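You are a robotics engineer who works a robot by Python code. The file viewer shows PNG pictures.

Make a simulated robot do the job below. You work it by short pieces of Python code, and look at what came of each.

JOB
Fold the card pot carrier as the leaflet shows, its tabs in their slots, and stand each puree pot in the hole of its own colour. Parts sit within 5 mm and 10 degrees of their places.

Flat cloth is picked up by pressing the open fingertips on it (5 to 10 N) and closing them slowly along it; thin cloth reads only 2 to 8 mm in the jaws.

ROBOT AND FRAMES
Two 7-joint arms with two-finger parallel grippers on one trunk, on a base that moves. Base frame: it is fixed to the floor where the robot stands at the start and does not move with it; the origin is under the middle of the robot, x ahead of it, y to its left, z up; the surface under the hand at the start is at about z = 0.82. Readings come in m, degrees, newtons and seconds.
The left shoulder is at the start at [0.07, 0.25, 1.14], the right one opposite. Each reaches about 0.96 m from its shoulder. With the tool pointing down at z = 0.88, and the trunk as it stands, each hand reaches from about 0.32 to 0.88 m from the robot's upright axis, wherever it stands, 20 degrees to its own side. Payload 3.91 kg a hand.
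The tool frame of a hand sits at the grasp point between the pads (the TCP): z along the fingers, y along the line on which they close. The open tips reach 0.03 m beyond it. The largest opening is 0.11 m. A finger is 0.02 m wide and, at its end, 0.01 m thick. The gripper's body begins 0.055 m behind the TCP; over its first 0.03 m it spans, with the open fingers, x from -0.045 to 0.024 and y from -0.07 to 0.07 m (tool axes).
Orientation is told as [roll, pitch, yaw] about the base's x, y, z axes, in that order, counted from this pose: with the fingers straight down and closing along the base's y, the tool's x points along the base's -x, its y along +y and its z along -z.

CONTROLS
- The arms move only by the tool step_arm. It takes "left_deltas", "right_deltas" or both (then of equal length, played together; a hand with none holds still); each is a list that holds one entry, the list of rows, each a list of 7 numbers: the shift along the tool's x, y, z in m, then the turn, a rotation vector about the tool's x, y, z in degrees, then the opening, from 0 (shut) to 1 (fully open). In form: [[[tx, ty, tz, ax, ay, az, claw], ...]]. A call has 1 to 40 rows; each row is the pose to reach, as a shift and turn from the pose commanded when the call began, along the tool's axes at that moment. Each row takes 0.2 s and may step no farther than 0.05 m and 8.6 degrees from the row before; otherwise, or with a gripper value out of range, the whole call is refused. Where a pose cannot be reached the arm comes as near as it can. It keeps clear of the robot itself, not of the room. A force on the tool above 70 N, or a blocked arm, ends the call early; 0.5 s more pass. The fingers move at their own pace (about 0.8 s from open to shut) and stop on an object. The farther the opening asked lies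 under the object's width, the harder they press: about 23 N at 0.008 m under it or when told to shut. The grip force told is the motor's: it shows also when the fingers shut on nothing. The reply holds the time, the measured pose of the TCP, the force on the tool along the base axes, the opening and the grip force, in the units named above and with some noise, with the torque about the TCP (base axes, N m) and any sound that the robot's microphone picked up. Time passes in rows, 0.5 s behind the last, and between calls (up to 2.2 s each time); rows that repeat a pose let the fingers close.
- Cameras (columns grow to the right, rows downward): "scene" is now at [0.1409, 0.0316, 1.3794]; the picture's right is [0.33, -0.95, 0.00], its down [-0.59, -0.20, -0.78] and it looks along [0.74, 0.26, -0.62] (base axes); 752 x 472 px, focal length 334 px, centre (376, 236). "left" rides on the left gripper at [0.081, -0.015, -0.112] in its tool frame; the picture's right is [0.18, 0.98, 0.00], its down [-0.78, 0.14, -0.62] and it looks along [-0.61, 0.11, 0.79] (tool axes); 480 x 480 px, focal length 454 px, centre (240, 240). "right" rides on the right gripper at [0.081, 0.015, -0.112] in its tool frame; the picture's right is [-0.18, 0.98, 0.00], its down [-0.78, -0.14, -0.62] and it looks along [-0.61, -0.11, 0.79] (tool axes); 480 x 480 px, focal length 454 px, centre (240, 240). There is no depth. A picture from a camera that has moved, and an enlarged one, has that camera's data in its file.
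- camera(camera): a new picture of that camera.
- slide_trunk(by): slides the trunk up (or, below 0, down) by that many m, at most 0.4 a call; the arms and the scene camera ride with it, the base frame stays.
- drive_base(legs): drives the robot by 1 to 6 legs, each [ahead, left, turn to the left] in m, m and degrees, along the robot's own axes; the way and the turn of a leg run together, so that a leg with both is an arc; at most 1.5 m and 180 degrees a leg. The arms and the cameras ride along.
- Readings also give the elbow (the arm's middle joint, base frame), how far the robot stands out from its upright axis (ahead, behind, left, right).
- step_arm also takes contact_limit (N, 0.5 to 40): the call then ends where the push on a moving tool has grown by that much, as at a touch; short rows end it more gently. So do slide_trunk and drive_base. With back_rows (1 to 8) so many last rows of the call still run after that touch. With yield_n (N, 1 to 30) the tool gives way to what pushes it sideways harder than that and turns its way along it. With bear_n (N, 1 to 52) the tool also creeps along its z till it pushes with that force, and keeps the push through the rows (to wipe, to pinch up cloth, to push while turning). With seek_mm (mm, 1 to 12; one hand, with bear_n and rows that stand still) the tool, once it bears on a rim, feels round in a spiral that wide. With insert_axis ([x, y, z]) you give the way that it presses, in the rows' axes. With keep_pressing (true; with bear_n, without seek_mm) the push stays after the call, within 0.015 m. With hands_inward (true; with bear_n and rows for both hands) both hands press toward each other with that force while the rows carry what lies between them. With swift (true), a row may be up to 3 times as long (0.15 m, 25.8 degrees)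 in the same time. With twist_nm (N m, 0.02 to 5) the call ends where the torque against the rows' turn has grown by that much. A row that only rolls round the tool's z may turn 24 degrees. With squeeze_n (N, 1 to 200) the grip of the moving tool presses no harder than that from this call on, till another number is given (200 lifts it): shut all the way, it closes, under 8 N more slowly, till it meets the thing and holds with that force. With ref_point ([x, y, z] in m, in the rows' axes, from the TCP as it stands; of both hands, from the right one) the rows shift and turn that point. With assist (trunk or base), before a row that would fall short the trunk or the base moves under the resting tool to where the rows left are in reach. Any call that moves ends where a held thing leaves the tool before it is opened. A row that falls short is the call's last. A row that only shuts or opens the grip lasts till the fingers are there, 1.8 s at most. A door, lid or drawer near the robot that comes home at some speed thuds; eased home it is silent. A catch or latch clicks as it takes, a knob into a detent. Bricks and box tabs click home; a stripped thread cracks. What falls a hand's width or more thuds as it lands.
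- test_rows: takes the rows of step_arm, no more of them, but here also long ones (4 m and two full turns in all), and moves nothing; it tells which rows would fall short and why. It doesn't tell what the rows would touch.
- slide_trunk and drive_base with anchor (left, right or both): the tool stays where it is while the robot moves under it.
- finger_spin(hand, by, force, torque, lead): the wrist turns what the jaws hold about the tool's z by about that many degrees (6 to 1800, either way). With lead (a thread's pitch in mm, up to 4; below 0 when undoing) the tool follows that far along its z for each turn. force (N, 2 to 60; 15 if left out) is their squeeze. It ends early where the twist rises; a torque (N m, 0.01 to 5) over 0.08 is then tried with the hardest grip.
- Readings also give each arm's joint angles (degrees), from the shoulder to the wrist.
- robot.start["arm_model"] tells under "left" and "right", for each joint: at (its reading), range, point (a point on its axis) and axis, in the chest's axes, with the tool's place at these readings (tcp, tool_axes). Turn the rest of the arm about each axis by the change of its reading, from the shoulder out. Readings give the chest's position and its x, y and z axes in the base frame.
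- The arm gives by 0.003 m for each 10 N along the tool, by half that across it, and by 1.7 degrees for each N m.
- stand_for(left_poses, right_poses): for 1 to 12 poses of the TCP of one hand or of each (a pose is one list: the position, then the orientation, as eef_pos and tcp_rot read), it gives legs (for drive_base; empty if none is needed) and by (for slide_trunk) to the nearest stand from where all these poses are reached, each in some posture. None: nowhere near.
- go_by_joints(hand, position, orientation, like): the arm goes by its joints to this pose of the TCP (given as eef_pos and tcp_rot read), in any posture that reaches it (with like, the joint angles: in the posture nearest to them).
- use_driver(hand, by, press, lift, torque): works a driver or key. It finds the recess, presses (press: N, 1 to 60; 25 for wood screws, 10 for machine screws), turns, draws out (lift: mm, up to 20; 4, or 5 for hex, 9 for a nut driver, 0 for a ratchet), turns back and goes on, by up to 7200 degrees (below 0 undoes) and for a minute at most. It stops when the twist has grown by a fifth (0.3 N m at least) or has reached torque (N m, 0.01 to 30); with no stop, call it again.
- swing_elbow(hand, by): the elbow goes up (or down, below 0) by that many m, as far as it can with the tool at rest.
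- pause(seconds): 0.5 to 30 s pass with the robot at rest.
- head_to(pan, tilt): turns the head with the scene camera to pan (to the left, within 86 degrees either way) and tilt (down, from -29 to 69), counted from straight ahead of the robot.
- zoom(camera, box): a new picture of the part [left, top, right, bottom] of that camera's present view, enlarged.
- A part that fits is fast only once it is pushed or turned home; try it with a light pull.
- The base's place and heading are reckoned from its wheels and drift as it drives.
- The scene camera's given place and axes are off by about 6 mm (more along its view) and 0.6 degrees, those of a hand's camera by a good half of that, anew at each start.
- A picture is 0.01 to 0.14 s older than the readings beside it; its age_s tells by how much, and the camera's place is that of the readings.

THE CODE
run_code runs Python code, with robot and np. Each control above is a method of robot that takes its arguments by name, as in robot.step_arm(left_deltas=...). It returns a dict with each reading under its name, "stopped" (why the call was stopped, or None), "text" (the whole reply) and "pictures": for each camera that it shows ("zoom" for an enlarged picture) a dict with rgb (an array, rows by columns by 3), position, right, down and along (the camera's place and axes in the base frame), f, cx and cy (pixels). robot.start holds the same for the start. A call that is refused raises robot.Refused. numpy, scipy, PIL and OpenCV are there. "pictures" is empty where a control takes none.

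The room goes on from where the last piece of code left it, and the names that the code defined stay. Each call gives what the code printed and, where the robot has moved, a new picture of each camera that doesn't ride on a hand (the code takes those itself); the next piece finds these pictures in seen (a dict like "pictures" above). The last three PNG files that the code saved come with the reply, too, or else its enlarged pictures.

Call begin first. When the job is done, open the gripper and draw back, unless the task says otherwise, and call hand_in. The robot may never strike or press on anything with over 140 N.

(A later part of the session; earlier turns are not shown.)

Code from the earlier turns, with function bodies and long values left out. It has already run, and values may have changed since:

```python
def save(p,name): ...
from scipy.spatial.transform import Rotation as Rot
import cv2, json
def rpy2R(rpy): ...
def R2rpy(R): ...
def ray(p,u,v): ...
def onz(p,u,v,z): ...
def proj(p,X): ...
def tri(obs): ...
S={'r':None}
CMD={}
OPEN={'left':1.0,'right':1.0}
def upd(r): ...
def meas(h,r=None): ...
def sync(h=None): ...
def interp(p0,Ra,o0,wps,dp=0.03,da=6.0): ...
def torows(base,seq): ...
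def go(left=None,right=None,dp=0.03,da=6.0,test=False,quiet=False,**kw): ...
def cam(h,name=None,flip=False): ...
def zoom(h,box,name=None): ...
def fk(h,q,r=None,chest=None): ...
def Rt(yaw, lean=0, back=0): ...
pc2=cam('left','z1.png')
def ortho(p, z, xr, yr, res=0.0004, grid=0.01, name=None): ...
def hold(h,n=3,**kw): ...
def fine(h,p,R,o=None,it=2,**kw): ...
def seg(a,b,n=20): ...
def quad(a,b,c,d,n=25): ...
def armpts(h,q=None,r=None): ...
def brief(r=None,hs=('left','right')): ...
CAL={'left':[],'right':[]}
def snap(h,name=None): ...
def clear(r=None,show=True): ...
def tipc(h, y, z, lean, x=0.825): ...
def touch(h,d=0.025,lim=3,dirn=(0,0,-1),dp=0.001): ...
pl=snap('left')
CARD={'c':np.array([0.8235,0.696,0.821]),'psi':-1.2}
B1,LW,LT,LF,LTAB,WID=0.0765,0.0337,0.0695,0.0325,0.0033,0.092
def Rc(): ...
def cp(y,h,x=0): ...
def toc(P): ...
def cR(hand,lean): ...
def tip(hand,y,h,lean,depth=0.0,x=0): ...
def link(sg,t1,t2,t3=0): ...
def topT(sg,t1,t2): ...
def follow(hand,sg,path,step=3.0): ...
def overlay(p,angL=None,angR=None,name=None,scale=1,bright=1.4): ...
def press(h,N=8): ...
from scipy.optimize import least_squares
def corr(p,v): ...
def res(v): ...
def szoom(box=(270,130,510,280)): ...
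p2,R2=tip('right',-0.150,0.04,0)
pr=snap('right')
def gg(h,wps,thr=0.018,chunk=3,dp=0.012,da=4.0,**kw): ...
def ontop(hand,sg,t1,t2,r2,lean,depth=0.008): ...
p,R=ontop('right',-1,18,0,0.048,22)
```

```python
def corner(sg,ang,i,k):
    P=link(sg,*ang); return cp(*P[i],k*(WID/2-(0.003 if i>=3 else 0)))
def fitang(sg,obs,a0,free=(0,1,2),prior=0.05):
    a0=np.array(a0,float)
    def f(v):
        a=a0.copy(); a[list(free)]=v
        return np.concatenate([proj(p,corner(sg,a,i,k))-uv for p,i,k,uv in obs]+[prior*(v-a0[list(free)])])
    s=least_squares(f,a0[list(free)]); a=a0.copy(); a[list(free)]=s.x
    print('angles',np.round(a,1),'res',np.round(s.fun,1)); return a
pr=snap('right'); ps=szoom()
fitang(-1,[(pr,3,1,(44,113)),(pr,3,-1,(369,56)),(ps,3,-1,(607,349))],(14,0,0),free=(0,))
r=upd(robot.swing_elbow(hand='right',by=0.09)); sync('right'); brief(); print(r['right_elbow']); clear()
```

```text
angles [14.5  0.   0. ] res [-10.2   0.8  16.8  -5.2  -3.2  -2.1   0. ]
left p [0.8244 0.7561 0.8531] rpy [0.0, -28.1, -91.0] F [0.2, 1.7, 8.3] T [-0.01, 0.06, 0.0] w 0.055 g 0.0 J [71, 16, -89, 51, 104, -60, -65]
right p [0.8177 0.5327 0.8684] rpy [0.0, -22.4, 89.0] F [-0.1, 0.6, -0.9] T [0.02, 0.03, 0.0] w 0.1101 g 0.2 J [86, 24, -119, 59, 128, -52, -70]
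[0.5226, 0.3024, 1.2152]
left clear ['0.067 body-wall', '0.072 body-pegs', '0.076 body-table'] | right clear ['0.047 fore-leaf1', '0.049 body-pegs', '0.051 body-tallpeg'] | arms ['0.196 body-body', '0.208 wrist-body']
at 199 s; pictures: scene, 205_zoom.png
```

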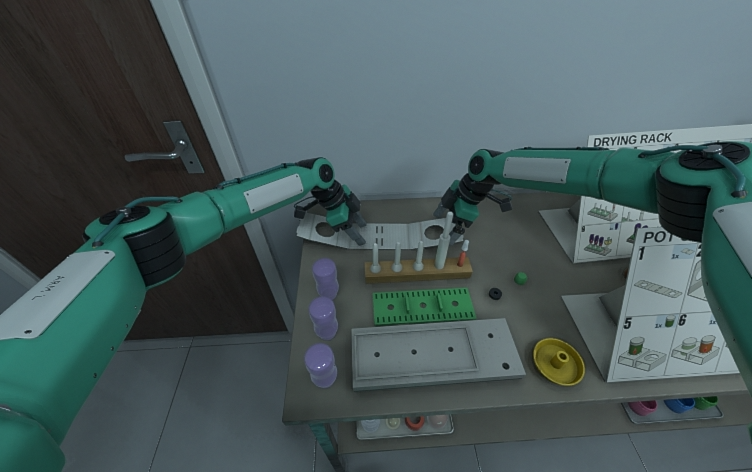

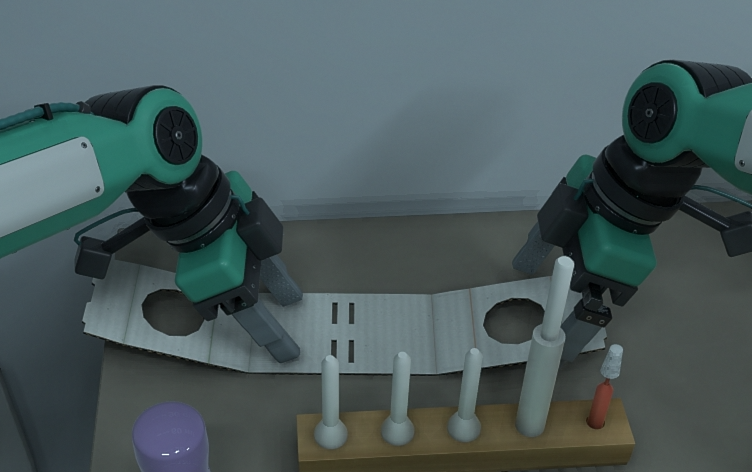

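```python
from scipy import ndimage as ndi
def rawortho(p,z,xr,yr,res):
    ys=np.arange(yr[0],yr[1],res); xs=np.arange(xr[0],xr[1],res)
    Y,X=np.meshgrid(ys,xs); uv=proj(p,np.stack([X,Y,np.full_like(X,z)],-1)).astype('float32')
    im=cv2.remap(np.asarray(p['rgb']).astype('float32'),uv[...,0]-0.5,uv[...,1]-0.5,cv2.INTER_LINEAR)
    ok=(uv[...,0]>3)&(uv[...,0]<477)&(uv[...,1]>3)
    lim=(283+uv[...,0]*0.112) if p['hand']=='left' else (328-uv[...,0]*0.118)
    ok&=uv[...,1]<lim-5
    return im,ok,xs,ys
FE=[]
for h in ('left','right'):
    for ip,p in enumerate(CAL[h]):
        res_=0.0002
        im,ok,xs,ys=rawortho(p,0.822,(0.76,0.89),(0.42,0.80),res_); g=im.mean(-1)
        sel=(np.abs(xs-0.825)<0.04)[:,None]&(np.abs(ys-0.6075)<0.016)[None]
        bg=np.median(g[sel]); dk=sel&(g<0.72*bg); lab,n=ndi.label(dk); C=[]
        for k in range(1,n+1):
            m=lab==k
            if m.sum()*res_**2>5e-5 and m.sum()*res_**2<1.8e-4:
                i,j=ndi.center_of_mass(m); C.append((xs[0]+i*res_,ys[0]+j*res_))
        if len(C)!=4: print(h,ip,'slots',len(C)); continue
        c0=np.mean(C,0)
        for x,y in C: FE.append((h,ip,'slot',(np.sign(x-c0[0]),np.sign(y-c0[1])),proj(p,[x,y,0.822])))
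        for k,(sg,s) in enumerate([(1,0.0765),(-1,0.0765),(1,0.110),(-1,0.110)]):
            for dx in (-0.03,0.03):
                ii=np.abs(xs-c0[0]-dx)<0.008; jj=np.abs(ys-c0[1]-sg*s)<0.005
                if not ok[np.ix_(ii,jj)].all(): continue
                pr_=im[np.ix_(ii,jj)][...,2].mean(0); d=ndi.gaussian_filter1d(pr_,2)-ndi.gaussian_filter1d(pr_,8)
                j=d[8:-8].argmin()+8
                if d[j]<-1.0 and pr_.min()>0.55*bg: FE.append((h,ip,'crease',(sg,k//2),proj(p,[c0[0]+dx,ys[jj][j],0.822])))
        for dy in (-0.09,-0.05,0,0.05,0.09):
            for k in (-1,1):
                ii=np.abs(xs-c0[0]-k*0.046)<0.005; jj=np.abs(ys-c0[1]-dy)<0.002
                if not ok[np.ix_(ii,jj)].all(): continue
                pr_=g[np.ix_(ii,jj)].mean(1); d=-k*ndi.gaussian_filter1d(pr_,1.5,order=1); j=d.argmax()
                if pr_.max()>0.7*bg and 5<j<len(d)-5: FE.append((h,ip,'edge',k,proj(p,[xs[ii][j],c0[1]+dy,0.822])))
print(len(FE))
def res2(v,show=False):
    out=[]; dims=v[20:]
    P={(h,ip):corr(p,v[6*a:6*a+6]) for a,h in enumerate(('left','right')) for ip,p in enumerate(CAL[h])}
    for h,ip,ty,k,uv in FE:
        a=0 if h=='left' else 1; cx,cy,ps,z=v[12+4*a:16+4*a]
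        X=onz(P[(h,ip)],*uv,z)-[cx,cy,z]; X=Rot.from_euler('z',-ps).apply(X)
        if ty=='slot': out+= [X[0]-k[0]*dims[0],X[1]-k[1]*dims[1]]
        elif ty=='crease': out.append(X[1]-k[0]*dims[2+k[1]])
        else: out.append(X[0]-k*dims[4]/2)
    out=np.array(out)/0.0005
    if show: print('rms mm',np.sqrt(np.mean(out**2))*0.5)
    return np.concatenate([out,v[0:3]/0.003,v[3:6]/0.006,v[6:9]/0.003,v[9:12]/0.006,[(v[15]-0.822)/0.0004,(v[19]-0.8235)/0.0004]])
v0=np.array([0]*12+[0.824,0.606,0,0.822,0.826,0.608,0,0.8235]+[0.022,0.0073,0.0765,0.110,0.092],float)
res2(v0,True); s=least_squares(res2,v0,loss='soft_l1',x_scale=0.001); res2(s.x,True); v=s.x
print(v[:6],v[6:12]); print(v[12:16],v[16:20]); print(v[20:])
```

```text
right 5 slots 5
234
rms mm 1.1083792547960245
rms mm 0.44989149778854826
[-0.0021  0.0003 -0.0039  0.0016  0.004   0.0005] [ 0.0024 -0.0009 -0.0095 -0.0021  0.0099 -0.0051]
[ 0.823   0.6068 -0.0028  0.8223] [0.8208 0.6079 0.0022 0.8228]
[0.0223 0.0074 0.0781 0.1122 0.0933]
at 199 s; pictures: none, as the robot has not moved
```

```python
VH={'left':v[:6].copy(),'right':v[6:12].copy()}
def snap(h,name=None):
    p=corr(robot.camera(camera=h)['pictures'][h],VH[h]); p['hand']=h
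    if name: save(p,name)
    return p
def hz(h,box): return corr(robot.zoom(camera=h,box=[float(b) for b in box])['pictures']['zoom'],VH[h])
q=corr(pc2,VH['left'])
for nm,uv in dict(c1=(248,269),c2=(257,231),c3=(283,135),tipN=(217,64),tipF=(377,95),tab=(260,65),holeA=(228,185),holeB=(313,184)).items(): print(nm,onz(q,*uv,0.8223))
q=corr(pl,VH['left']); ortho(q,0.8223,(0.76,0.89),(0.60,0.92),res=0.0003,name='z1.png')
B1,LW,LT,LF,LTAB,WID=0.078,0.0342,0.0706,0.033,0.0033,0.093
CARD['c']=np.array([0.8225,0.6970,0.8225])
pr=snap('right'); pl2=snap('left')
a=fitang(-1,[(pr,3,1,(44,113)),(pr,3,-1,(369,56))],(14,0,0),free=(0,))
overlay(pr,(19,0,0),a,'z2.png',scale=2); overlay(pl2,(19,0,0),a,'z3.png',scale=2)
```

```text
c1 [0.8813 0.6345 0.8223]
c2 [0.8808 0.6688 0.8223]
c3 [0.8816 0.7388 0.8223]
tipN [0.8384 0.7713 0.8223]
tipF [0.9263 0.7705 0.8223]
tab [0.8605 0.7748 0.8223]
holeA [0.8559 0.7004 0.8223]
holeB [0.9076 0.7104 0.8223]
angles [13.8  0.   0. ] res [-22.9   1.1 -10.7   0.4  -0. ]
at 199 s; pictures: z1.png, z2.png, z3.png
```

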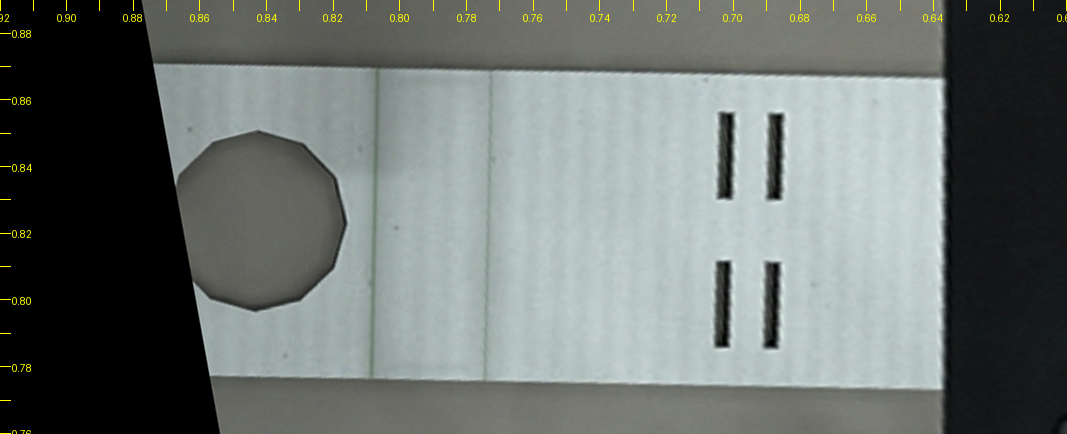

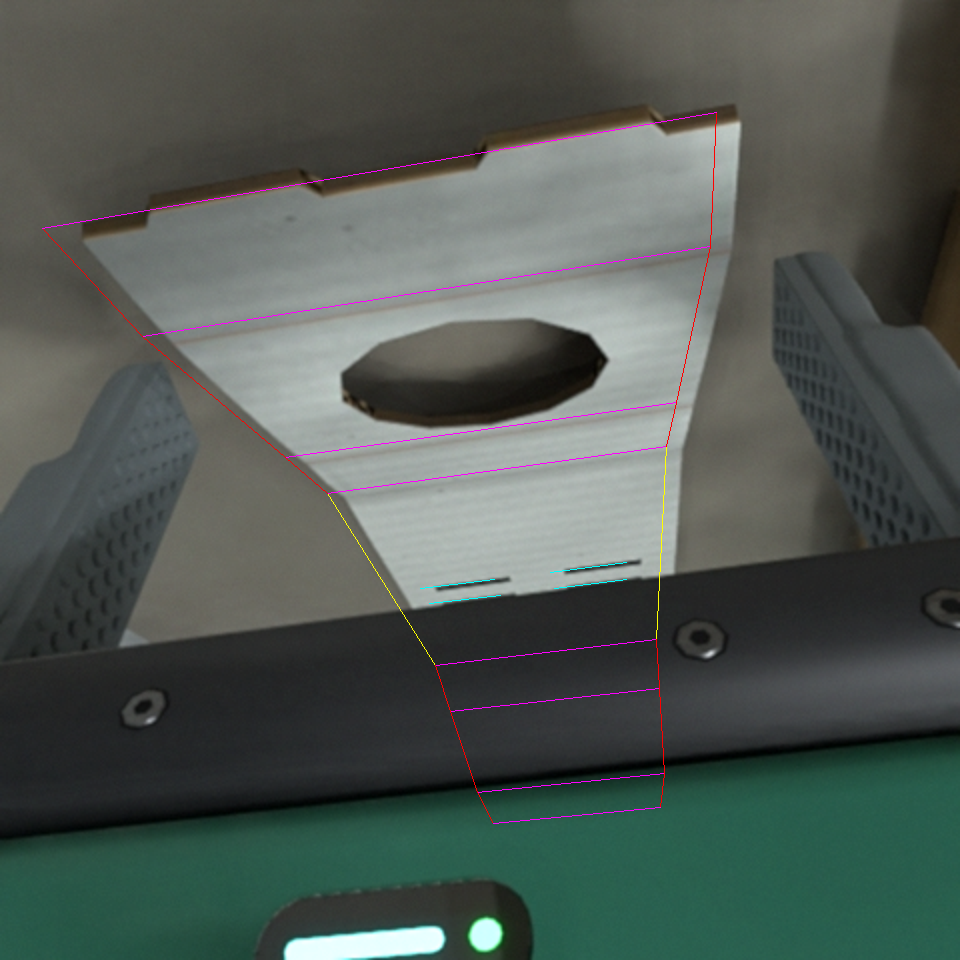

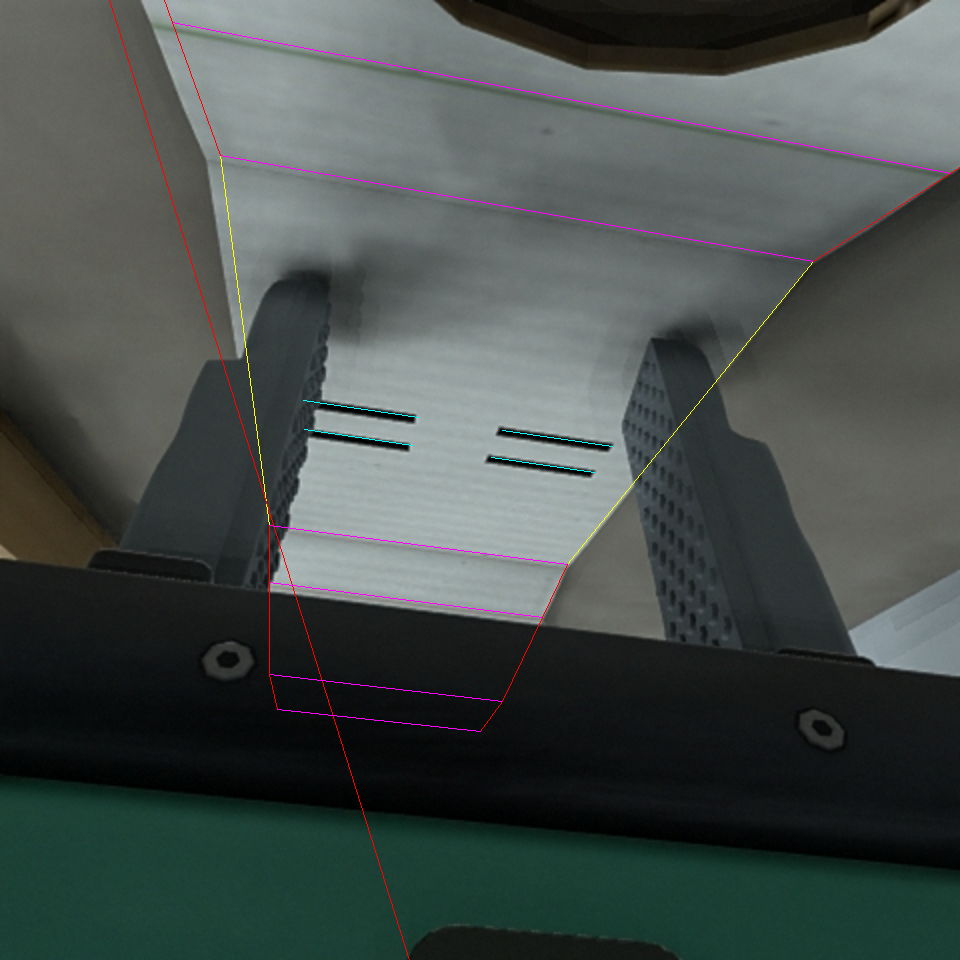

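```python
LT,LF=0.070,0.0323
CARD['c']=np.array([0.8210,0.6965,0.8225])
def grip(h,N=10):
    go(**{h:[(None,None,0.0,1),(None,None,0.0,3)]},squeeze_n=N); sync(h)
    return 0.088<S['r'][h+'_width']<0.094
def release(h,o=1.0):
    go(**{h:[(None,None,o,4)]},quiet=True); sync(h)
def elbow(h,by):
    r=upd(robot.swing_elbow(hand=h,by=by)); sync(h); print(h,'elbow',r[h+'_elbow'],np.round(r[h+'_joint angles']))
p,R=ontop('right',-1,14,0,0.046,22); fine('right',p,R); clear()
if grip('right'):
    gg('right',follow('right',-1,[(14,0),(45,0)],step=2.5),chunk=4)
    gg('right',follow('right',-1,[(45,0),(74,0)],step=2.5),chunk=3,thr=0.015)
brief()
overlay(szoom(),(19,0,0),(74,0,0),'z1.png'); overlay(snap('right'),None,(74,0,0),'z2.png')
```

```text
right p [0.818  0.5328 0.8626] rpy [0.1, -22.0, 89.0] F [0.1, 0.1, 0.1] T [-0.01, 0.0, 0.03] w 0.1101 g 0.1 J [86, 24, -119, 58, 127, -52, -70]
left clear ['0.067 body-wall', '0.072 body-pegs', '0.076 body-table'] | right clear ['0.045 fore-leaf1', '0.049 body-pegs', '0.050 body-tallpeg'] | arms ['0.196 body-body', '0.208 body-wrist']
right p [0.8181 0.5326 0.8628] rpy [-0.3, -22.1, 89.0] F [-0.2, -0.3, -1.0] T [0.0, -0.02, -0.04] w 0.0911 g 8.7 J [86, 24, -119, 58, 127, -52, -70]
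right p [0.8179 0.5646 0.9022] rpy [-0.1, 9.3, 88.8] F [-0.1, -4.4, 1.4] T [-0.14, 0.04, -0.05] w 0.0911 g 9.2 J [92, 11, -125, 57, 105, -69, -45]
left clear ['0.069 body-pegs', '0.069 body-wall', '0.076 body-table'] | right clear ['0.045 body-tallpeg', '0.057 body-pegs', '0.069 fore-tallpeg'] | arms ['0.128 body-body', '0.130 body-wrist']
guard stop at 9 12
right p [0.8197 0.61   0.9167] rpy [-0.2, 38.1, 88.8] F [-0.4, -0.8, 3.1] T [-0.05, 0.1, 0.06] w 0.0911 g 8.6 J [86, -6, -122, 38, 86, -94, -43]
left clear ['0.068 body-wall', '0.071 body-pegs', '0.075 body-table'] | right clear ['0.058 body-pegs', '0.077 body-wall', '0.079 fore-tallpeg'] | arms ['0.013 fore-fore', '0.020 wrist-fore']
left p [0.8229 0.7566 0.8539] rpy [0.1, -28.2, -91.1] F [1.4, 2.1, 8.7] T [0.0, 0.08, -0.04] w 0.0552 g 0.0 J [71, 16, -89, 51, 104, -60, -64]
right p [0.8197 0.61   0.9167] rpy [-0.2, 38.1, 88.8] F [-0.4, -0.8, 3.1] T [-0.05, 0.1, 0.06] w 0.0911 g 8.6 J [86, -6, -122, 38, 86, -94, -43]
at 211 s; pictures: scene, z1.png, z2.png
```

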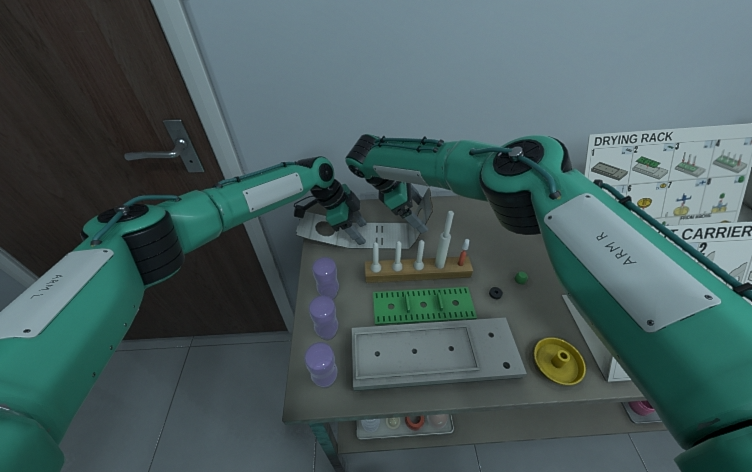

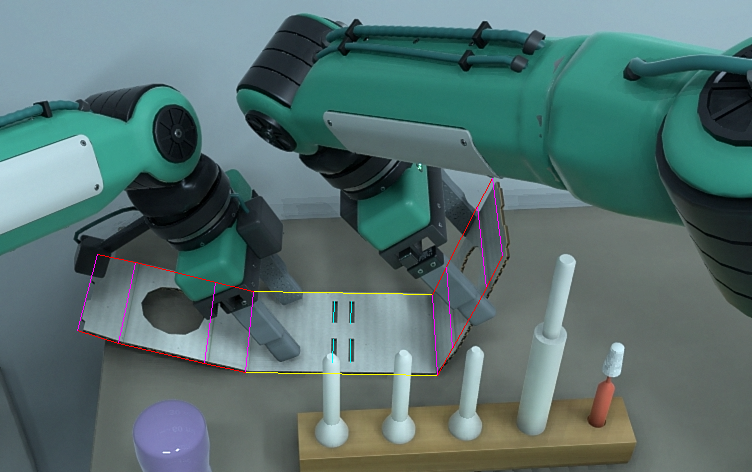

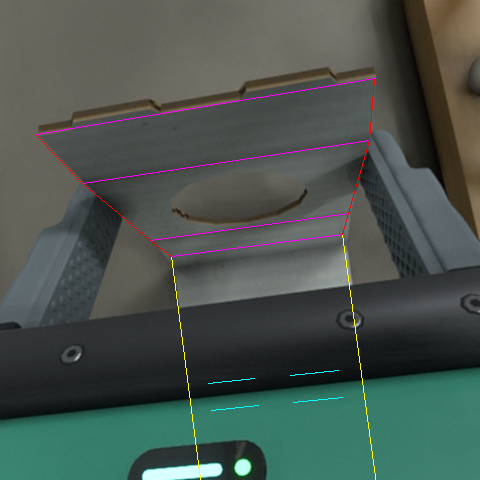

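```python
release('right')
p,R=ontop('right',-1,52,0,0.052,10,depth=0.004); gg('right',[(p,R,None)],thr=0.005,chunk=4)
elbow('right',0.06)
p,R=ontop('right',-1,48,0,0.050,32,depth=0.006); gg('right',[(p,R,None)])
elbow('right',0.05)
p,R=ontop('right',-1,48,0,0.050,45,depth=0.008); gg('right',[(p,R,None)],chunk=1)
ps=szoom(); pr=snap('right')
overlay(ps,(19,0,0),(48,0,0),'z1.png'); overlay(pr,None,(48,0,0),'z2.png')
```

```text
right p [0.8166 0.5618 0.9164] rpy [0.3, -10.3, 88.9] F [-0.7, -0.3, -0.1] T [0.0, 0.02, -0.02] w 0.1099 g 0.1 J [84, 23, -102, 62, 101, -68, -52]
left clear ['0.068 body-wall', '0.071 body-pegs', '0.076 body-table'] | right clear ['0.047 body-tallpeg', '0.069 fore-leaf1', '0.072 wrist-tallpeg'] | arms ['0.161 body-body', '0.167 wrist-body']
right elbow [0.5338, 0.3383, 1.262] [  94.   19. -123.   62.  119.  -58.  -56.]
right p [0.8176 0.5477 0.9056] rpy [-0.5, -31.7, 88.8] F [1.2, -0.4, -0.5] T [-0.05, -0.02, -0.02] w 0.1099 g 0.1 J [85, 28, -111, 62, 130, -53, -72]
left clear ['0.068 body-wall', '0.070 body-pegs', '0.075 body-table'] | right clear ['0.036 fore-leaf1', '0.048 body-tallpeg', '0.053 body-pegs'] | arms ['0.199 body-body', '0.208 wrist-body']
right elbow [0.523, 0.3032, 1.253] [  93.   24. -129.   62.  150.  -47.  -82.]
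guard stop at 3 4
right p [0.8175 0.5481 0.8987] rpy [0.3, -45.0, 88.6] F [-0.3, 0.7, 0.5] T [0.0, 0.0, 0.01] w 0.1099 g 0.0 J [84, 29, -115, 59, 152, -51, -90]
left clear ['0.068 body-wall', '0.070 body-pegs', '0.076 body-table'] | right clear ['0.014 fore-leaf1', '0.048 body-pegs', '0.055 body-tallpeg'] | arms ['0.213 body-body', '0.223 wrist-body']
at 225 s; pictures: scene, z1.png, z2.png
```

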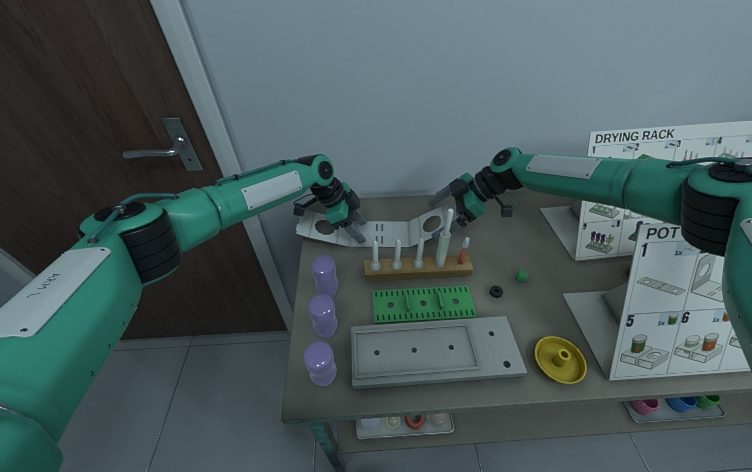

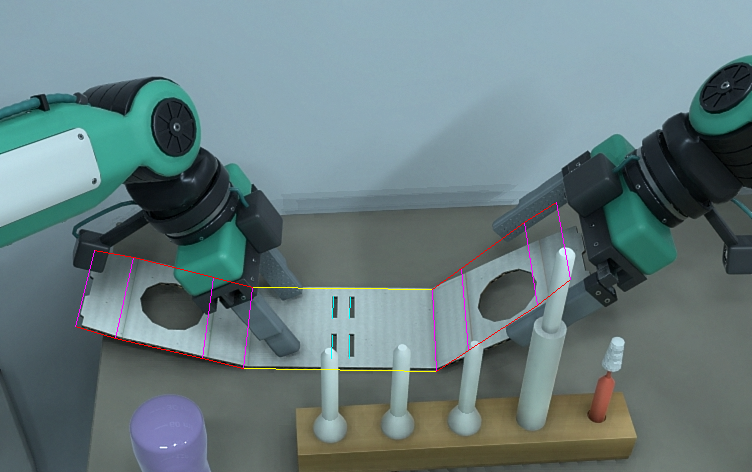

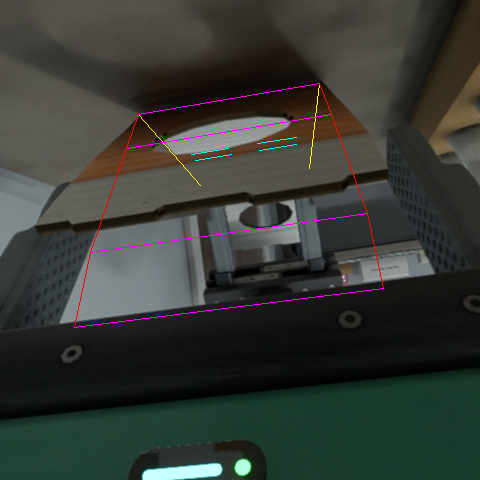

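```python
a=fitang(-1,[(pr,3,1,(37,229)),(pr,2,1,(71,185)),(ps,3,1,(577,227))],(35,0,0),free=(0,))
t=a[0]
p,R=ontop('right',-1,t+6,0,0.042,37,depth=0.008); gg('right',[(p,R,None)],chunk=1,thr=0.01)
p,R=ontop('right',-1,t,0,0.036,37,depth=0.010); gg('right',[(p,R,None)],chunk=1,thr=0.012); fine('right',p,R); clear()
ps=szoom(); pr=snap('right')
overlay(ps,(19,0,0),a,'z1.png'); overlay(pr,None,a,'z2.png')
```

```text
angles [34.3  0.   0. ] res [-11.5   4.9  -8.2   3.3   1.2  -0.6  -0. ]
right p [0.8163 0.5478 0.888 ] rpy [0.2, -37.3, 88.7] F [-0.3, 0.6, 0.2] T [0.01, -0.04, -0.01] w 0.1099 g 0.0 J [83, 28, -114, 58, 141, -51, -82]
left clear ['0.068 body-wall', '0.071 body-pegs', '0.076 body-table'] | right clear ['0.025 fore-leaf1', '0.047 body-pegs', '0.050 body-tallpeg'] | arms ['0.201 body-body', '0.212 wrist-body']
right p [0.8157 0.5476 0.8761] rpy [0.2, -37.3, 88.7] F [-0.5, -0.2, 0.6] T [0.01, -0.02, 0.01] w 0.1099 g 0.1 J [82, 27, -113, 58, 141, -51, -83]
left clear ['0.068 body-wall', '0.071 body-pegs', '0.076 body-table'] | right clear ['0.018 fore-leaf1', '0.046 body-pegs', '0.050 body-tallpeg'] | arms ['0.201 body-body', '0.213 wrist-body']
right p [0.8184 0.5504 0.8795] rpy [0.1, -36.9, 88.7] F [-0.1, 0.7, 0.1] T [-0.01, 0.02, 0.01] w 0.1099 g 0.1 J [82, 27, -113, 57, 141, -51, -82]
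left clear ['0.068 body-wall', '0.071 body-pegs', '0.076 body-table'] | right clear ['0.023 fore-leaf1', '0.049 body-pegs', '0.051 body-tallpeg'] | arms ['0.199 body-body', '0.210 wrist-body']
at 228 s; pictures: scene, z1.png, z2.png
```

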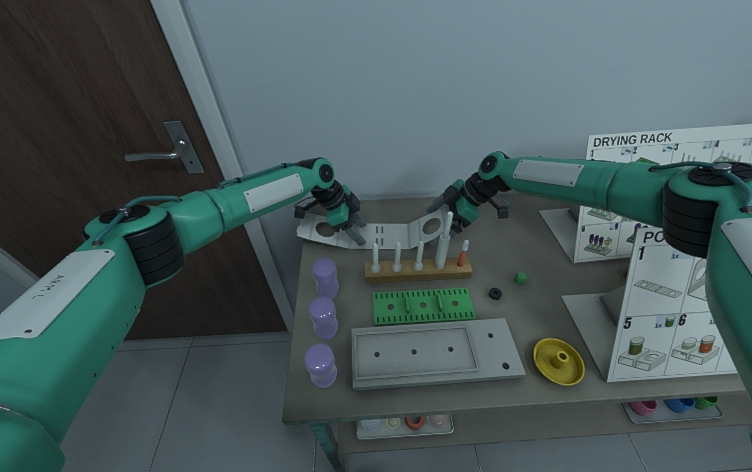

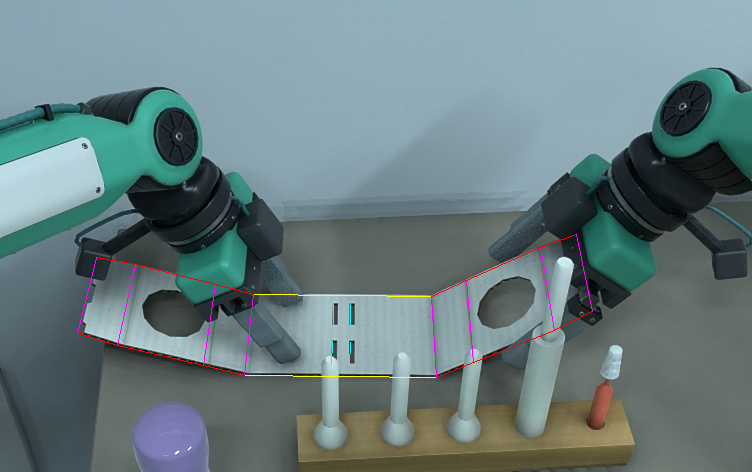

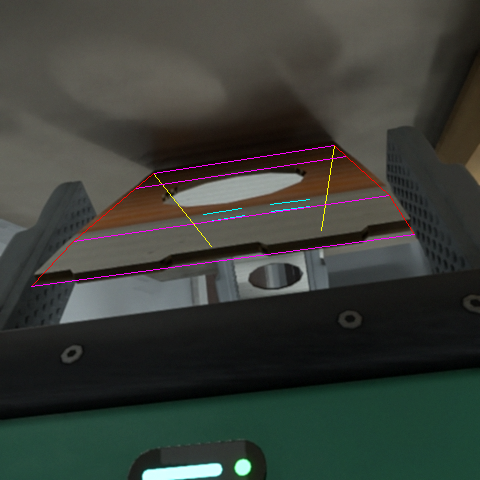

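```python
if grip('right'):
    ok=gg('right',follow('right',-1,[(33.5,0),(75,0)],step=2.5),chunk=6,thr=0.015)
    W=follow('right',-1,[(75,0),(100,0)],step=2.5)
    ok=gg('right',W,chunk=2,thr=0.016)
lean=R2rpy(meas('right')[1])[1]; tcur=33.5+37+lean; print(tcur)
hold('right',15,quiet=True)
overlay(szoom(),(19,0,0),(tcur,0,0),'z1.png')
release('right'); hold('right',5,quiet=True)
ps=szoom(); pr=snap('right')
overlay(ps,(19,0,0),(53,0,0),'z2.png'); overlay(pr,None,(53,0,0),'z3.png')
```

```text
right p [0.818  0.5505 0.8791] rpy [-0.2, -37.0, 88.9] F [0.5, 1.6, 0.4] T [0.02, -0.06, -0.04] w 0.0915 g 9.3 J [82, 27, -113, 58, 140, -51, -82]
right p [0.8201 0.605  0.9104] rpy [0.1, 4.7, 89.0] F [1.9, -1.5, 1.8] T [-0.01, 0.1, -0.03] w 0.0916 g 9.9 J [92, 8, -124, 55, 108, -68, -46]
left clear ['0.067 body-wall', '0.072 body-pegs', '0.077 body-table'] | right clear ['0.062 body-tallpeg', '0.070 body-pegs', '0.080 body-wall'] | arms ['0.100 body-body', '0.105 wrist-body']
guard stop at 8 10
right p [0.822  0.6463 0.9097] rpy [0.0, 29.7, 88.9] F [-1.0, 0.7, 5.9] T [-0.09, -0.06, 0.05] w 0.0916 g 9.4 J [86, -9, -125, 36, 95, -88, -44]
left clear ['0.069 body-wall', '0.071 body-pegs', '0.076 body-table'] | right clear ['0.058 body-pegs', '0.075 body-wall', '0.092 fore-tallpeg'] | arms ['0.005 fore-fore', '0.013 wrist-fore']
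100.19999999999999
at 247 s; pictures: scene, z1.png, z2.png, z3.png
```

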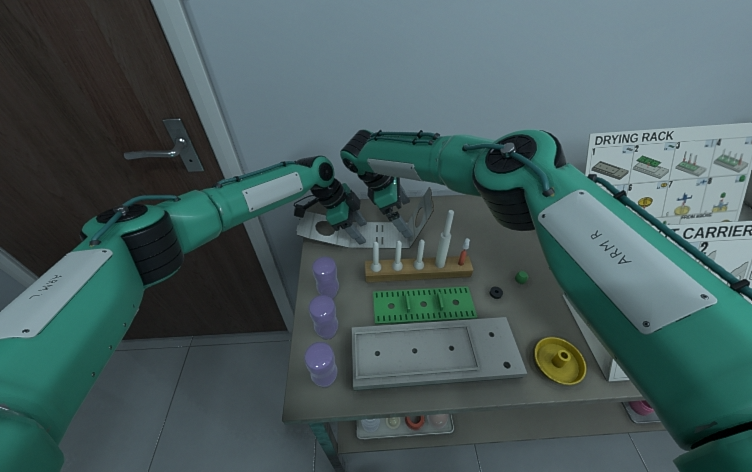

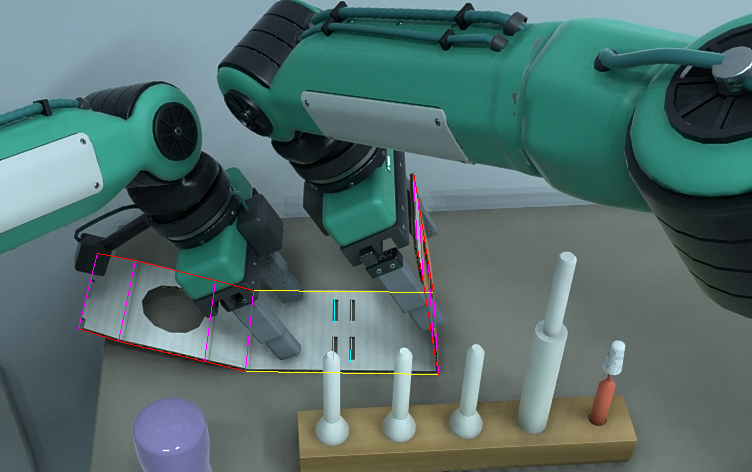

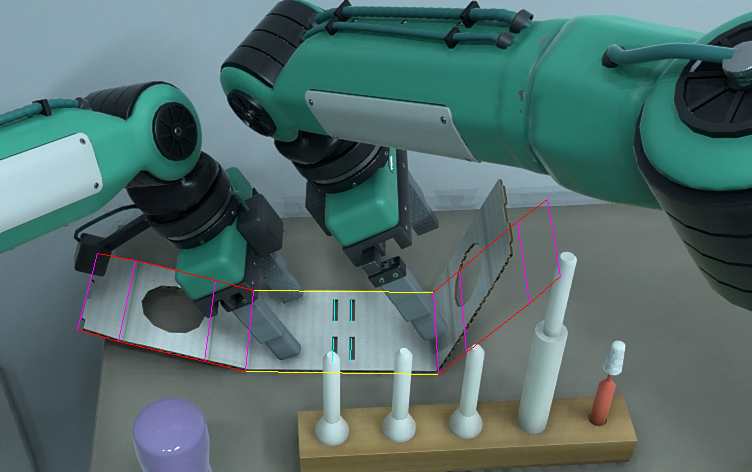

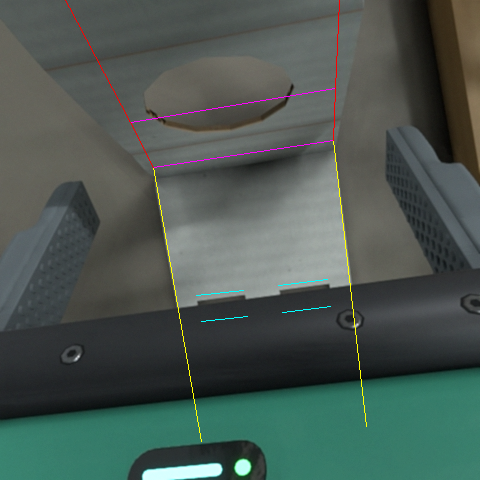

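```python
a=fitang(-1,[(ps,3,1,(501,181)),(ps,3,-1,(513,255))],(70,0,0),free=(0,)); t=a[0]
p,R=ontop('right',-1,t,0,0.055,-22,depth=0.004); p2,R2=ontop('right',-1,t,0,0.055,15,depth=0.004)
gg('right',[(p,R,None),(p2,R2,None)],thr=0.0,chunk=5)
elbow('right',0.04)
p,R=ontop('right',-1,t,0,0.048,36,depth=0.008); gg('right',[(p,R,None)],chunk=2); fine('right',p,R)
ps=szoom(); pr=snap('right')
overlay(ps,(19,0,0),a,'z1.png'); overlay(pr,None,a,'z2.png')
```

```text
angles [71.  0.  0.] res [ 1.  -2.5 -0.4  0.4  0.1]
right p [0.8185 0.5829 0.9288] rpy [0.1, -14.9, 89.1] F [-0.4, 0.3, 0.2] T [0.03, -0.01, -0.01] w 0.1094 g 0.0 J [85, 22, -104, 62, 106, -65, -53]
left clear ['0.067 body-wall', '0.072 body-pegs', '0.076 body-table'] | right clear ['0.046 body-tallpeg', '0.074 wrist-tallpeg', '0.081 fore-leaf1'] | arms ['0.152 body-body', '0.155 wrist-body']
right elbow [0.5273, 0.3194, 1.2129] [  85.   22. -104.   62.  106.  -65.  -53.]
guard stop at 4 6
right p [0.819  0.5789 0.917 ] rpy [-0.2, -35.9, 88.8] F [0.5, 0.1, 1.0] T [0.0, 0.01, 0.01] w 0.1094 g 0.1 J [76, 28, -91, 61, 116, -59, -68]
left clear ['0.068 body-wall', '0.071 body-pegs', '0.076 body-table'] | right clear ['0.015 fore-leaf1', '0.047 body-tallpeg', '0.060 upper-leaf1'] | arms ['0.177 body-body', '0.183 wrist-body']
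right p [0.8182 0.5789 0.9175] rpy [0.4, -36.5, 88.4] F [-0.1, -0.9, -0.3] T [-0.02, 0.01, 0.0] w 0.1094 g 0.1 J [75, 28, -91, 61, 117, -59, -68]
at 256 s; pictures: scene, z1.png, z2.png
```

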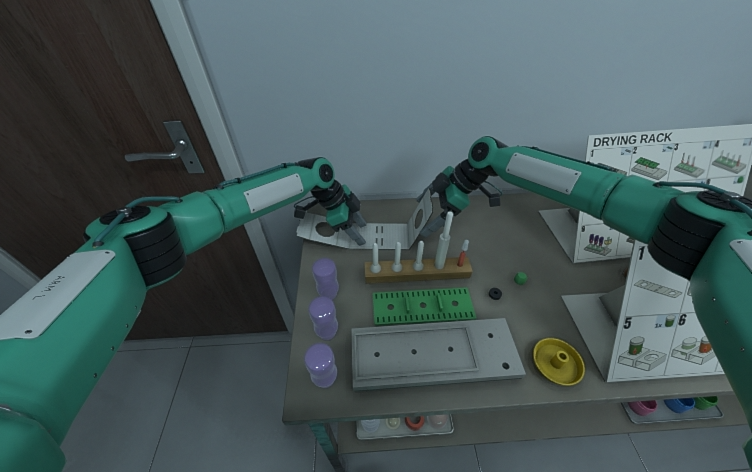

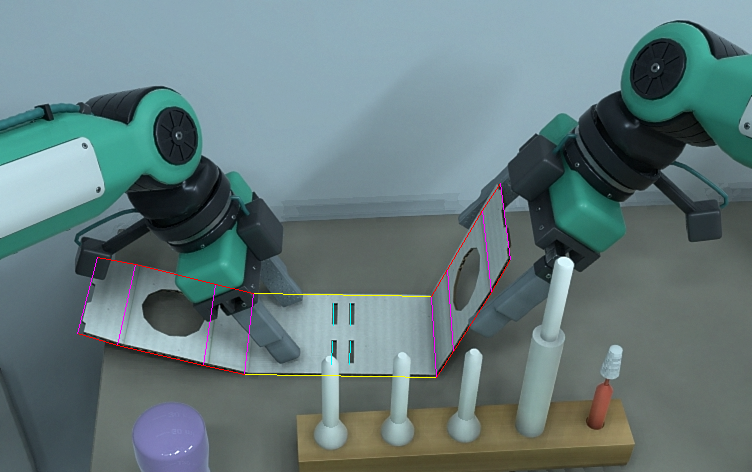

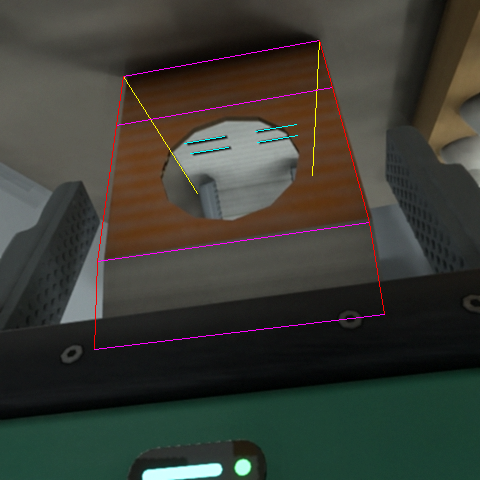

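```python
if grip('right'):
    ok=gg('right',follow('right',-1,[(71,0),(105,0)],step=2.5),chunk=7,thr=0.01)
    ok=gg('right',follow('right',-1,[(105,0),(120,0)],step=2.5),chunk=2,thr=0.016)
lean=R2rpy(meas('right')[1])[1]; tcur=71+36.5+lean; print(tcur)
hold('right',18,quiet=True)
overlay(szoom(),(19,0,0),(tcur,0,0),'z1.png')
# ease back before letting go
gg('right',follow('right',-1,[(tcur,0),(95,0)],step=2.5),chunk=10,thr=0.0)
release('right'); hold('right',5,quiet=True)
ps=szoom(); pr=snap('right')
overlay(ps,(19,0,0),(90,0,0),'z2.png'); overlay(pr,None,(90,0,0),'z3.png')
```

```text
right p [0.8194 0.578  0.9178] rpy [0.6, -36.2, 88.4] F [0.9, -1.5, 1.6] T [0.07, 0.01, 0.01] w 0.0915 g 9.1 J [77, 28, -93, 61, 118, -59, -68]
right p [0.8197 0.6385 0.9266] rpy [0.1, -2.4, 88.2] F [-0.6, -0.3, 2.7] T [0.01, 0.01, -0.21] w 0.0915 g 9.1 J [87, 10, -108, 56, 100, -71, -45]
left clear ['0.067 body-wall', '0.071 body-pegs', '0.077 body-table'] | right clear ['0.077 body-tallpeg', '0.080 body-pegs', '0.080 body-wall'] | arms ['0.084 wrist-body', '0.085 body-body']
right p [0.8209 0.666  0.9166] rpy [0.3, 12.7, 88.3] F [1.4, 1.8, 5.7] T [0.0, 0.14, -0.08] w 0.0915 g 9.0 J [86, -1, -114, 44, 96, -80, -42]
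left clear ['0.068 body-wall', '0.070 body-pegs', '0.075 body-table'] | right clear ['0.069 body-pegs', '0.076 body-wall', '0.091 fore-tallpeg'] | arms ['0.037 wrist-body', '0.039 body-body']
120.2
right p [0.8191 0.6197 0.9269] rpy [-0.1, -12.4, 88.4] F [0.6, 1.2, 3.6] T [0.05, -0.1, -0.28] w 0.0915 g 9.1 J [85, 17, -104, 60, 104, -65, -49]
left clear ['0.069 body-wall', '0.070 body-pegs', '0.075 body-table'] | right clear ['0.054 body-tallpeg', '0.075 body-pegs', '0.079 wrist-tallpeg'] | arms ['0.114 body-body', '0.115 wrist-body']
at 272 s; pictures: scene, z1.png, z2.png, z3.png
```

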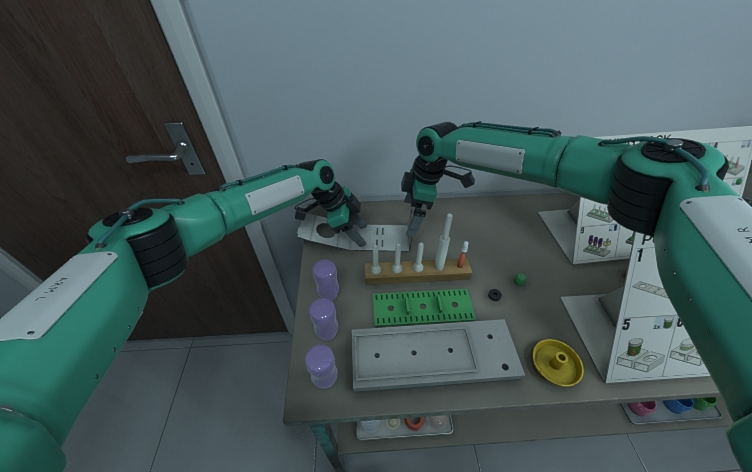

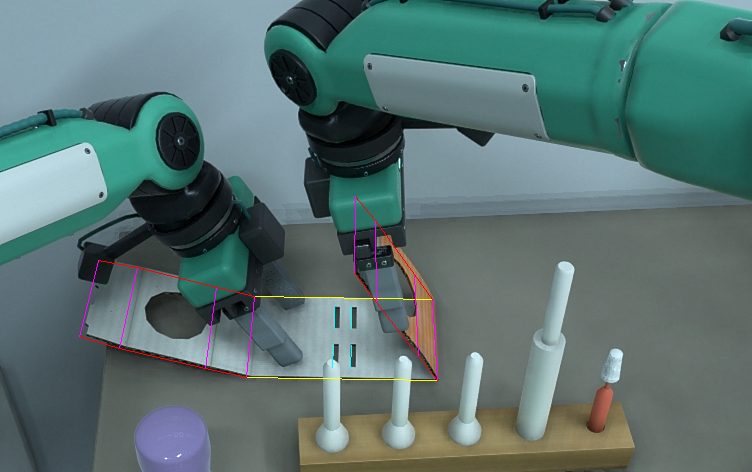

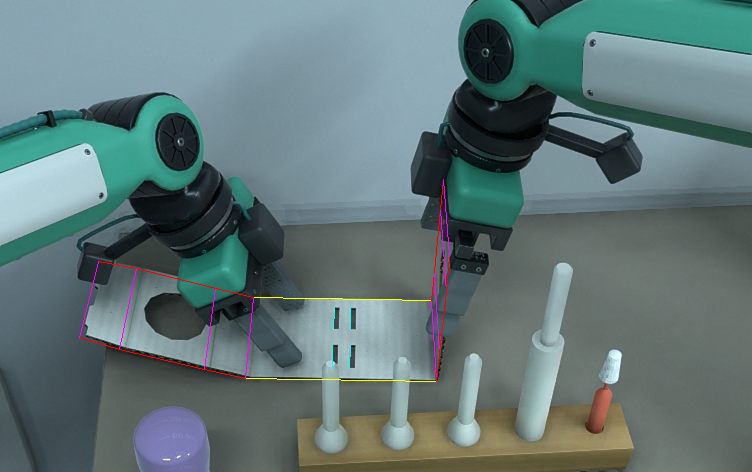

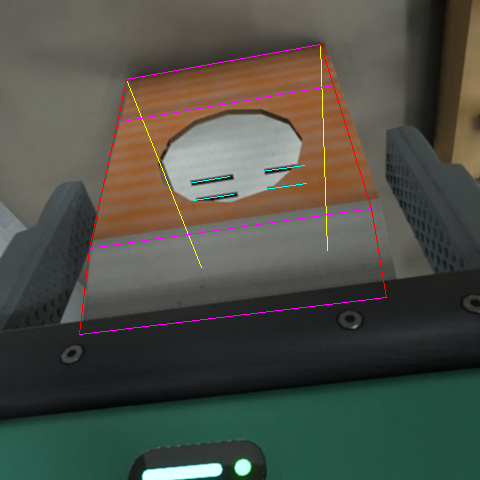

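```python
CARD['c']=np.array([0.8212,0.6958,0.8225])
def onwall(hand,sg,t1,r,lean,depth=0.008):
    P=link(sg,t1,0); q=P[0]+(P[1]-P[0])*r/LW
    return tip(hand,q[0],q[1],lean,depth)
p,R=ontop('right',-1,89,0,0.05,30,depth=0.008); gg('right',[(p,R,None)],chunk=3)
elbow('right',0.09)
p,R=ontop('right',-1,89,0,0.05,38,depth=0.008); p2,R2=onwall('right',-1,89,0.019,38,depth=0.009)
gg('right',[(p,R,None),(p2,R2,None)],chunk=2); fine('right',p2,R2); clear()
ps=szoom(); pr=snap('right')
overlay(ps,(19,0,0),(89,0,0),'z1.png'); overlay(pr,None,(89,0,0),'z2.png')
```

```text
right p [0.8175 0.6061 0.9268] rpy [0.0, -30.3, 89.0] F [0.2, -0.5, 0.5] T [0.06, 0.0, -0.01] w 0.1094 g 0.1 J [78, 24, -94, 61, 112, -60, -61]
left clear ['0.068 body-wall', '0.071 body-pegs', '0.076 body-table'] | right clear ['0.043 fore-leaf1', '0.046 body-tallpeg', '0.063 upper-leaf1'] | arms ['0.148 body-body', '0.152 wrist-body']
right elbow [0.5351, 0.3234, 1.2464] [  90.   21. -119.   61.  136.  -50.  -70.]
right p [0.822  0.6056 0.8555] rpy [-0.2, -37.6, 89.2] F [0.0, 0.5, 0.1] T [0.0, 0.0, -0.02] w 0.1094 g 0.0 J [78, 21, -110, 53, 137, -49, -81]
left clear ['0.068 body-wall', '0.070 body-pegs', '0.076 body-table'] | right clear ['0.030 fore-leaf1', '0.048 body-tallpeg', '0.055 body-pegs'] | arms ['0.143 body-body', '0.156 wrist-body']
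right p [0.8189 0.604  0.8568] rpy [0.6, -38.1, 88.6] F [0.4, 1.1, -0.2] T [0.02, 0.01, 0.0] w 0.1094 g 0.1 J [78, 21, -109, 53, 138, -50, -81]
left clear ['0.068 body-wall', '0.070 body-pegs', '0.077 body-table'] | right clear ['0.028 fore-leaf1', '0.047 body-tallpeg', '0.054 body-pegs'] | arms ['0.144 body-body', '0.158 wrist-body']
at 279 s; pictures: scene, z1.png, z2.png
```

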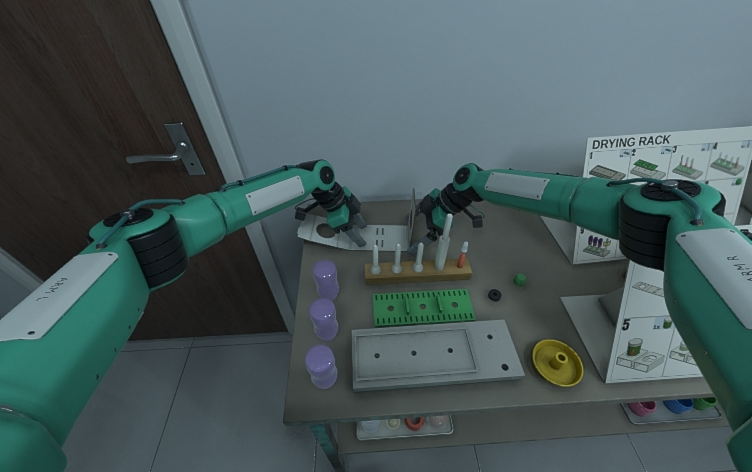

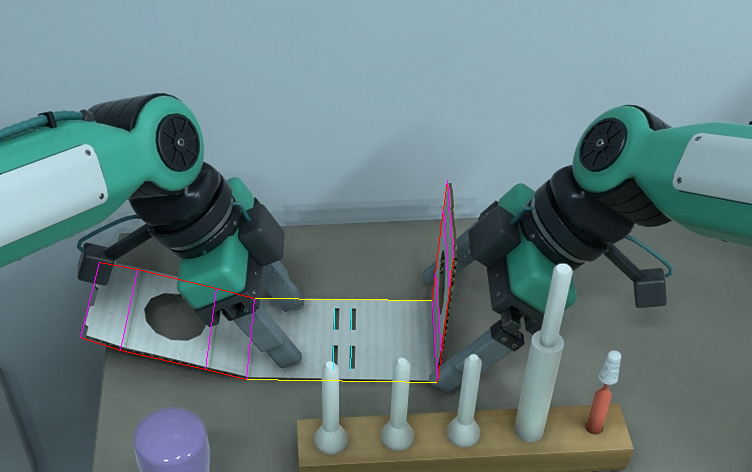

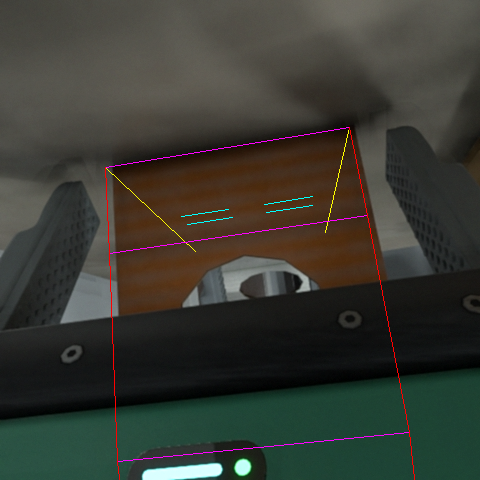

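```python
grip('right',10)
sync('left')
go(left=[(CMD['left'][0]+[0,0,0.05],None,None),(CMD['left'][0]+[0,0.03,0.09],None,1.0)]); sync('left')
p,R=ontop('left',1,19,0,0.050,-30,depth=-0.04); gg('left',[(p,R,1.0)],chunk=6)
p,R=ontop('left',1,19,0,0.050,-30,depth=0.0); gg('left',[(p,R,1.0)],chunk=6)
p,R=ontop('left',1,19,0,0.050,-55,depth=0.008); go(left=[(p,R,1.0)],test=True)
gg('left',[(p,R,1.0)],chunk=3); fine('left',p,R)
ps=szoom((230,130,470,280)); pl=snap('left')
overlay(ps,(19,0,0),(88,0,0),'z1.png'); overlay(pl,(19,0,0),None,'z2.png')
```

```text
right p [0.8189 0.6046 0.8582] rpy [0.4, -38.0, 88.8] F [0.8, 1.3, 1.8] T [0.04, -0.03, 0.01] w 0.0913 g 8.3 J [78, 21, -109, 53, 137, -50, -81]
left p [0.824  0.7858 0.9397] rpy [0.0, -28.0, -90.9] F [0.2, -0.2, 0.1] T [0.02, 0.02, 0.0] w 0.11 g 0.1 J [76, 22, -87, 60, 104, -65, -60]
left p [0.8249 0.8889 0.9102] rpy [-0.2, -30.1, -91.4] F [-1.0, 0.3, 0.1] T [0.04, 0.0, 0.0] w 0.11 g 0.0 J [73, 30, -85, 58, 108, -67, -72]
left clear ['0.057 body-wall', '0.073 fore-wall', '0.081 wrist-wall'] | right clear ['0.030 fore-leaf1', '0.047 body-tallpeg', '0.054 body-pegs'] | arms ['0.282 body-body', '0.295 body-wrist']
left p [0.8245 0.8684 0.8749] rpy [-0.1, -30.1, -91.4] F [0.3, -1.5, 1.0] T [0.01, 0.0, 0.0] w 0.11 g 0.1 J [70, 27, -84, 55, 107, -65, -73]
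left clear ['0.060 body-wall', '0.076 fore-wall', '0.084 wrist-wall'] | right clear ['0.030 fore-leaf1', '0.047 body-tallpeg', '0.054 body-pegs'] | arms ['0.257 body-body', '0.273 wrist-body']
every row is in reach
left p [0.8259 0.8721 0.8608] rpy [0.0, -54.9, -91.3] F [-0.3, 0.2, -0.3] T [-0.02, 0.0, 0.01] w 0.11 g 0.1 J [60, 25, -69, 42, 124, -70, -95]
left clear ['0.019 cam-table', '0.057 body-wall', '0.057 wrist-table'] | right clear ['0.031 fore-leaf1', '0.047 body-tallpeg', '0.053 body-pegs'] | arms ['0.291 body-body', '0.308 body-wrist']
left p [0.8249 0.8718 0.8631] rpy [0.1, -54.9, -91.3] F [-0.3, 0.0, 0.5] T [-0.03, 0.01, -0.02] w 0.11 g 0.0 J [60, 25, -69, 43, 124, -70, -95]
at 291 s; pictures: scene, z1.png, z2.png
```

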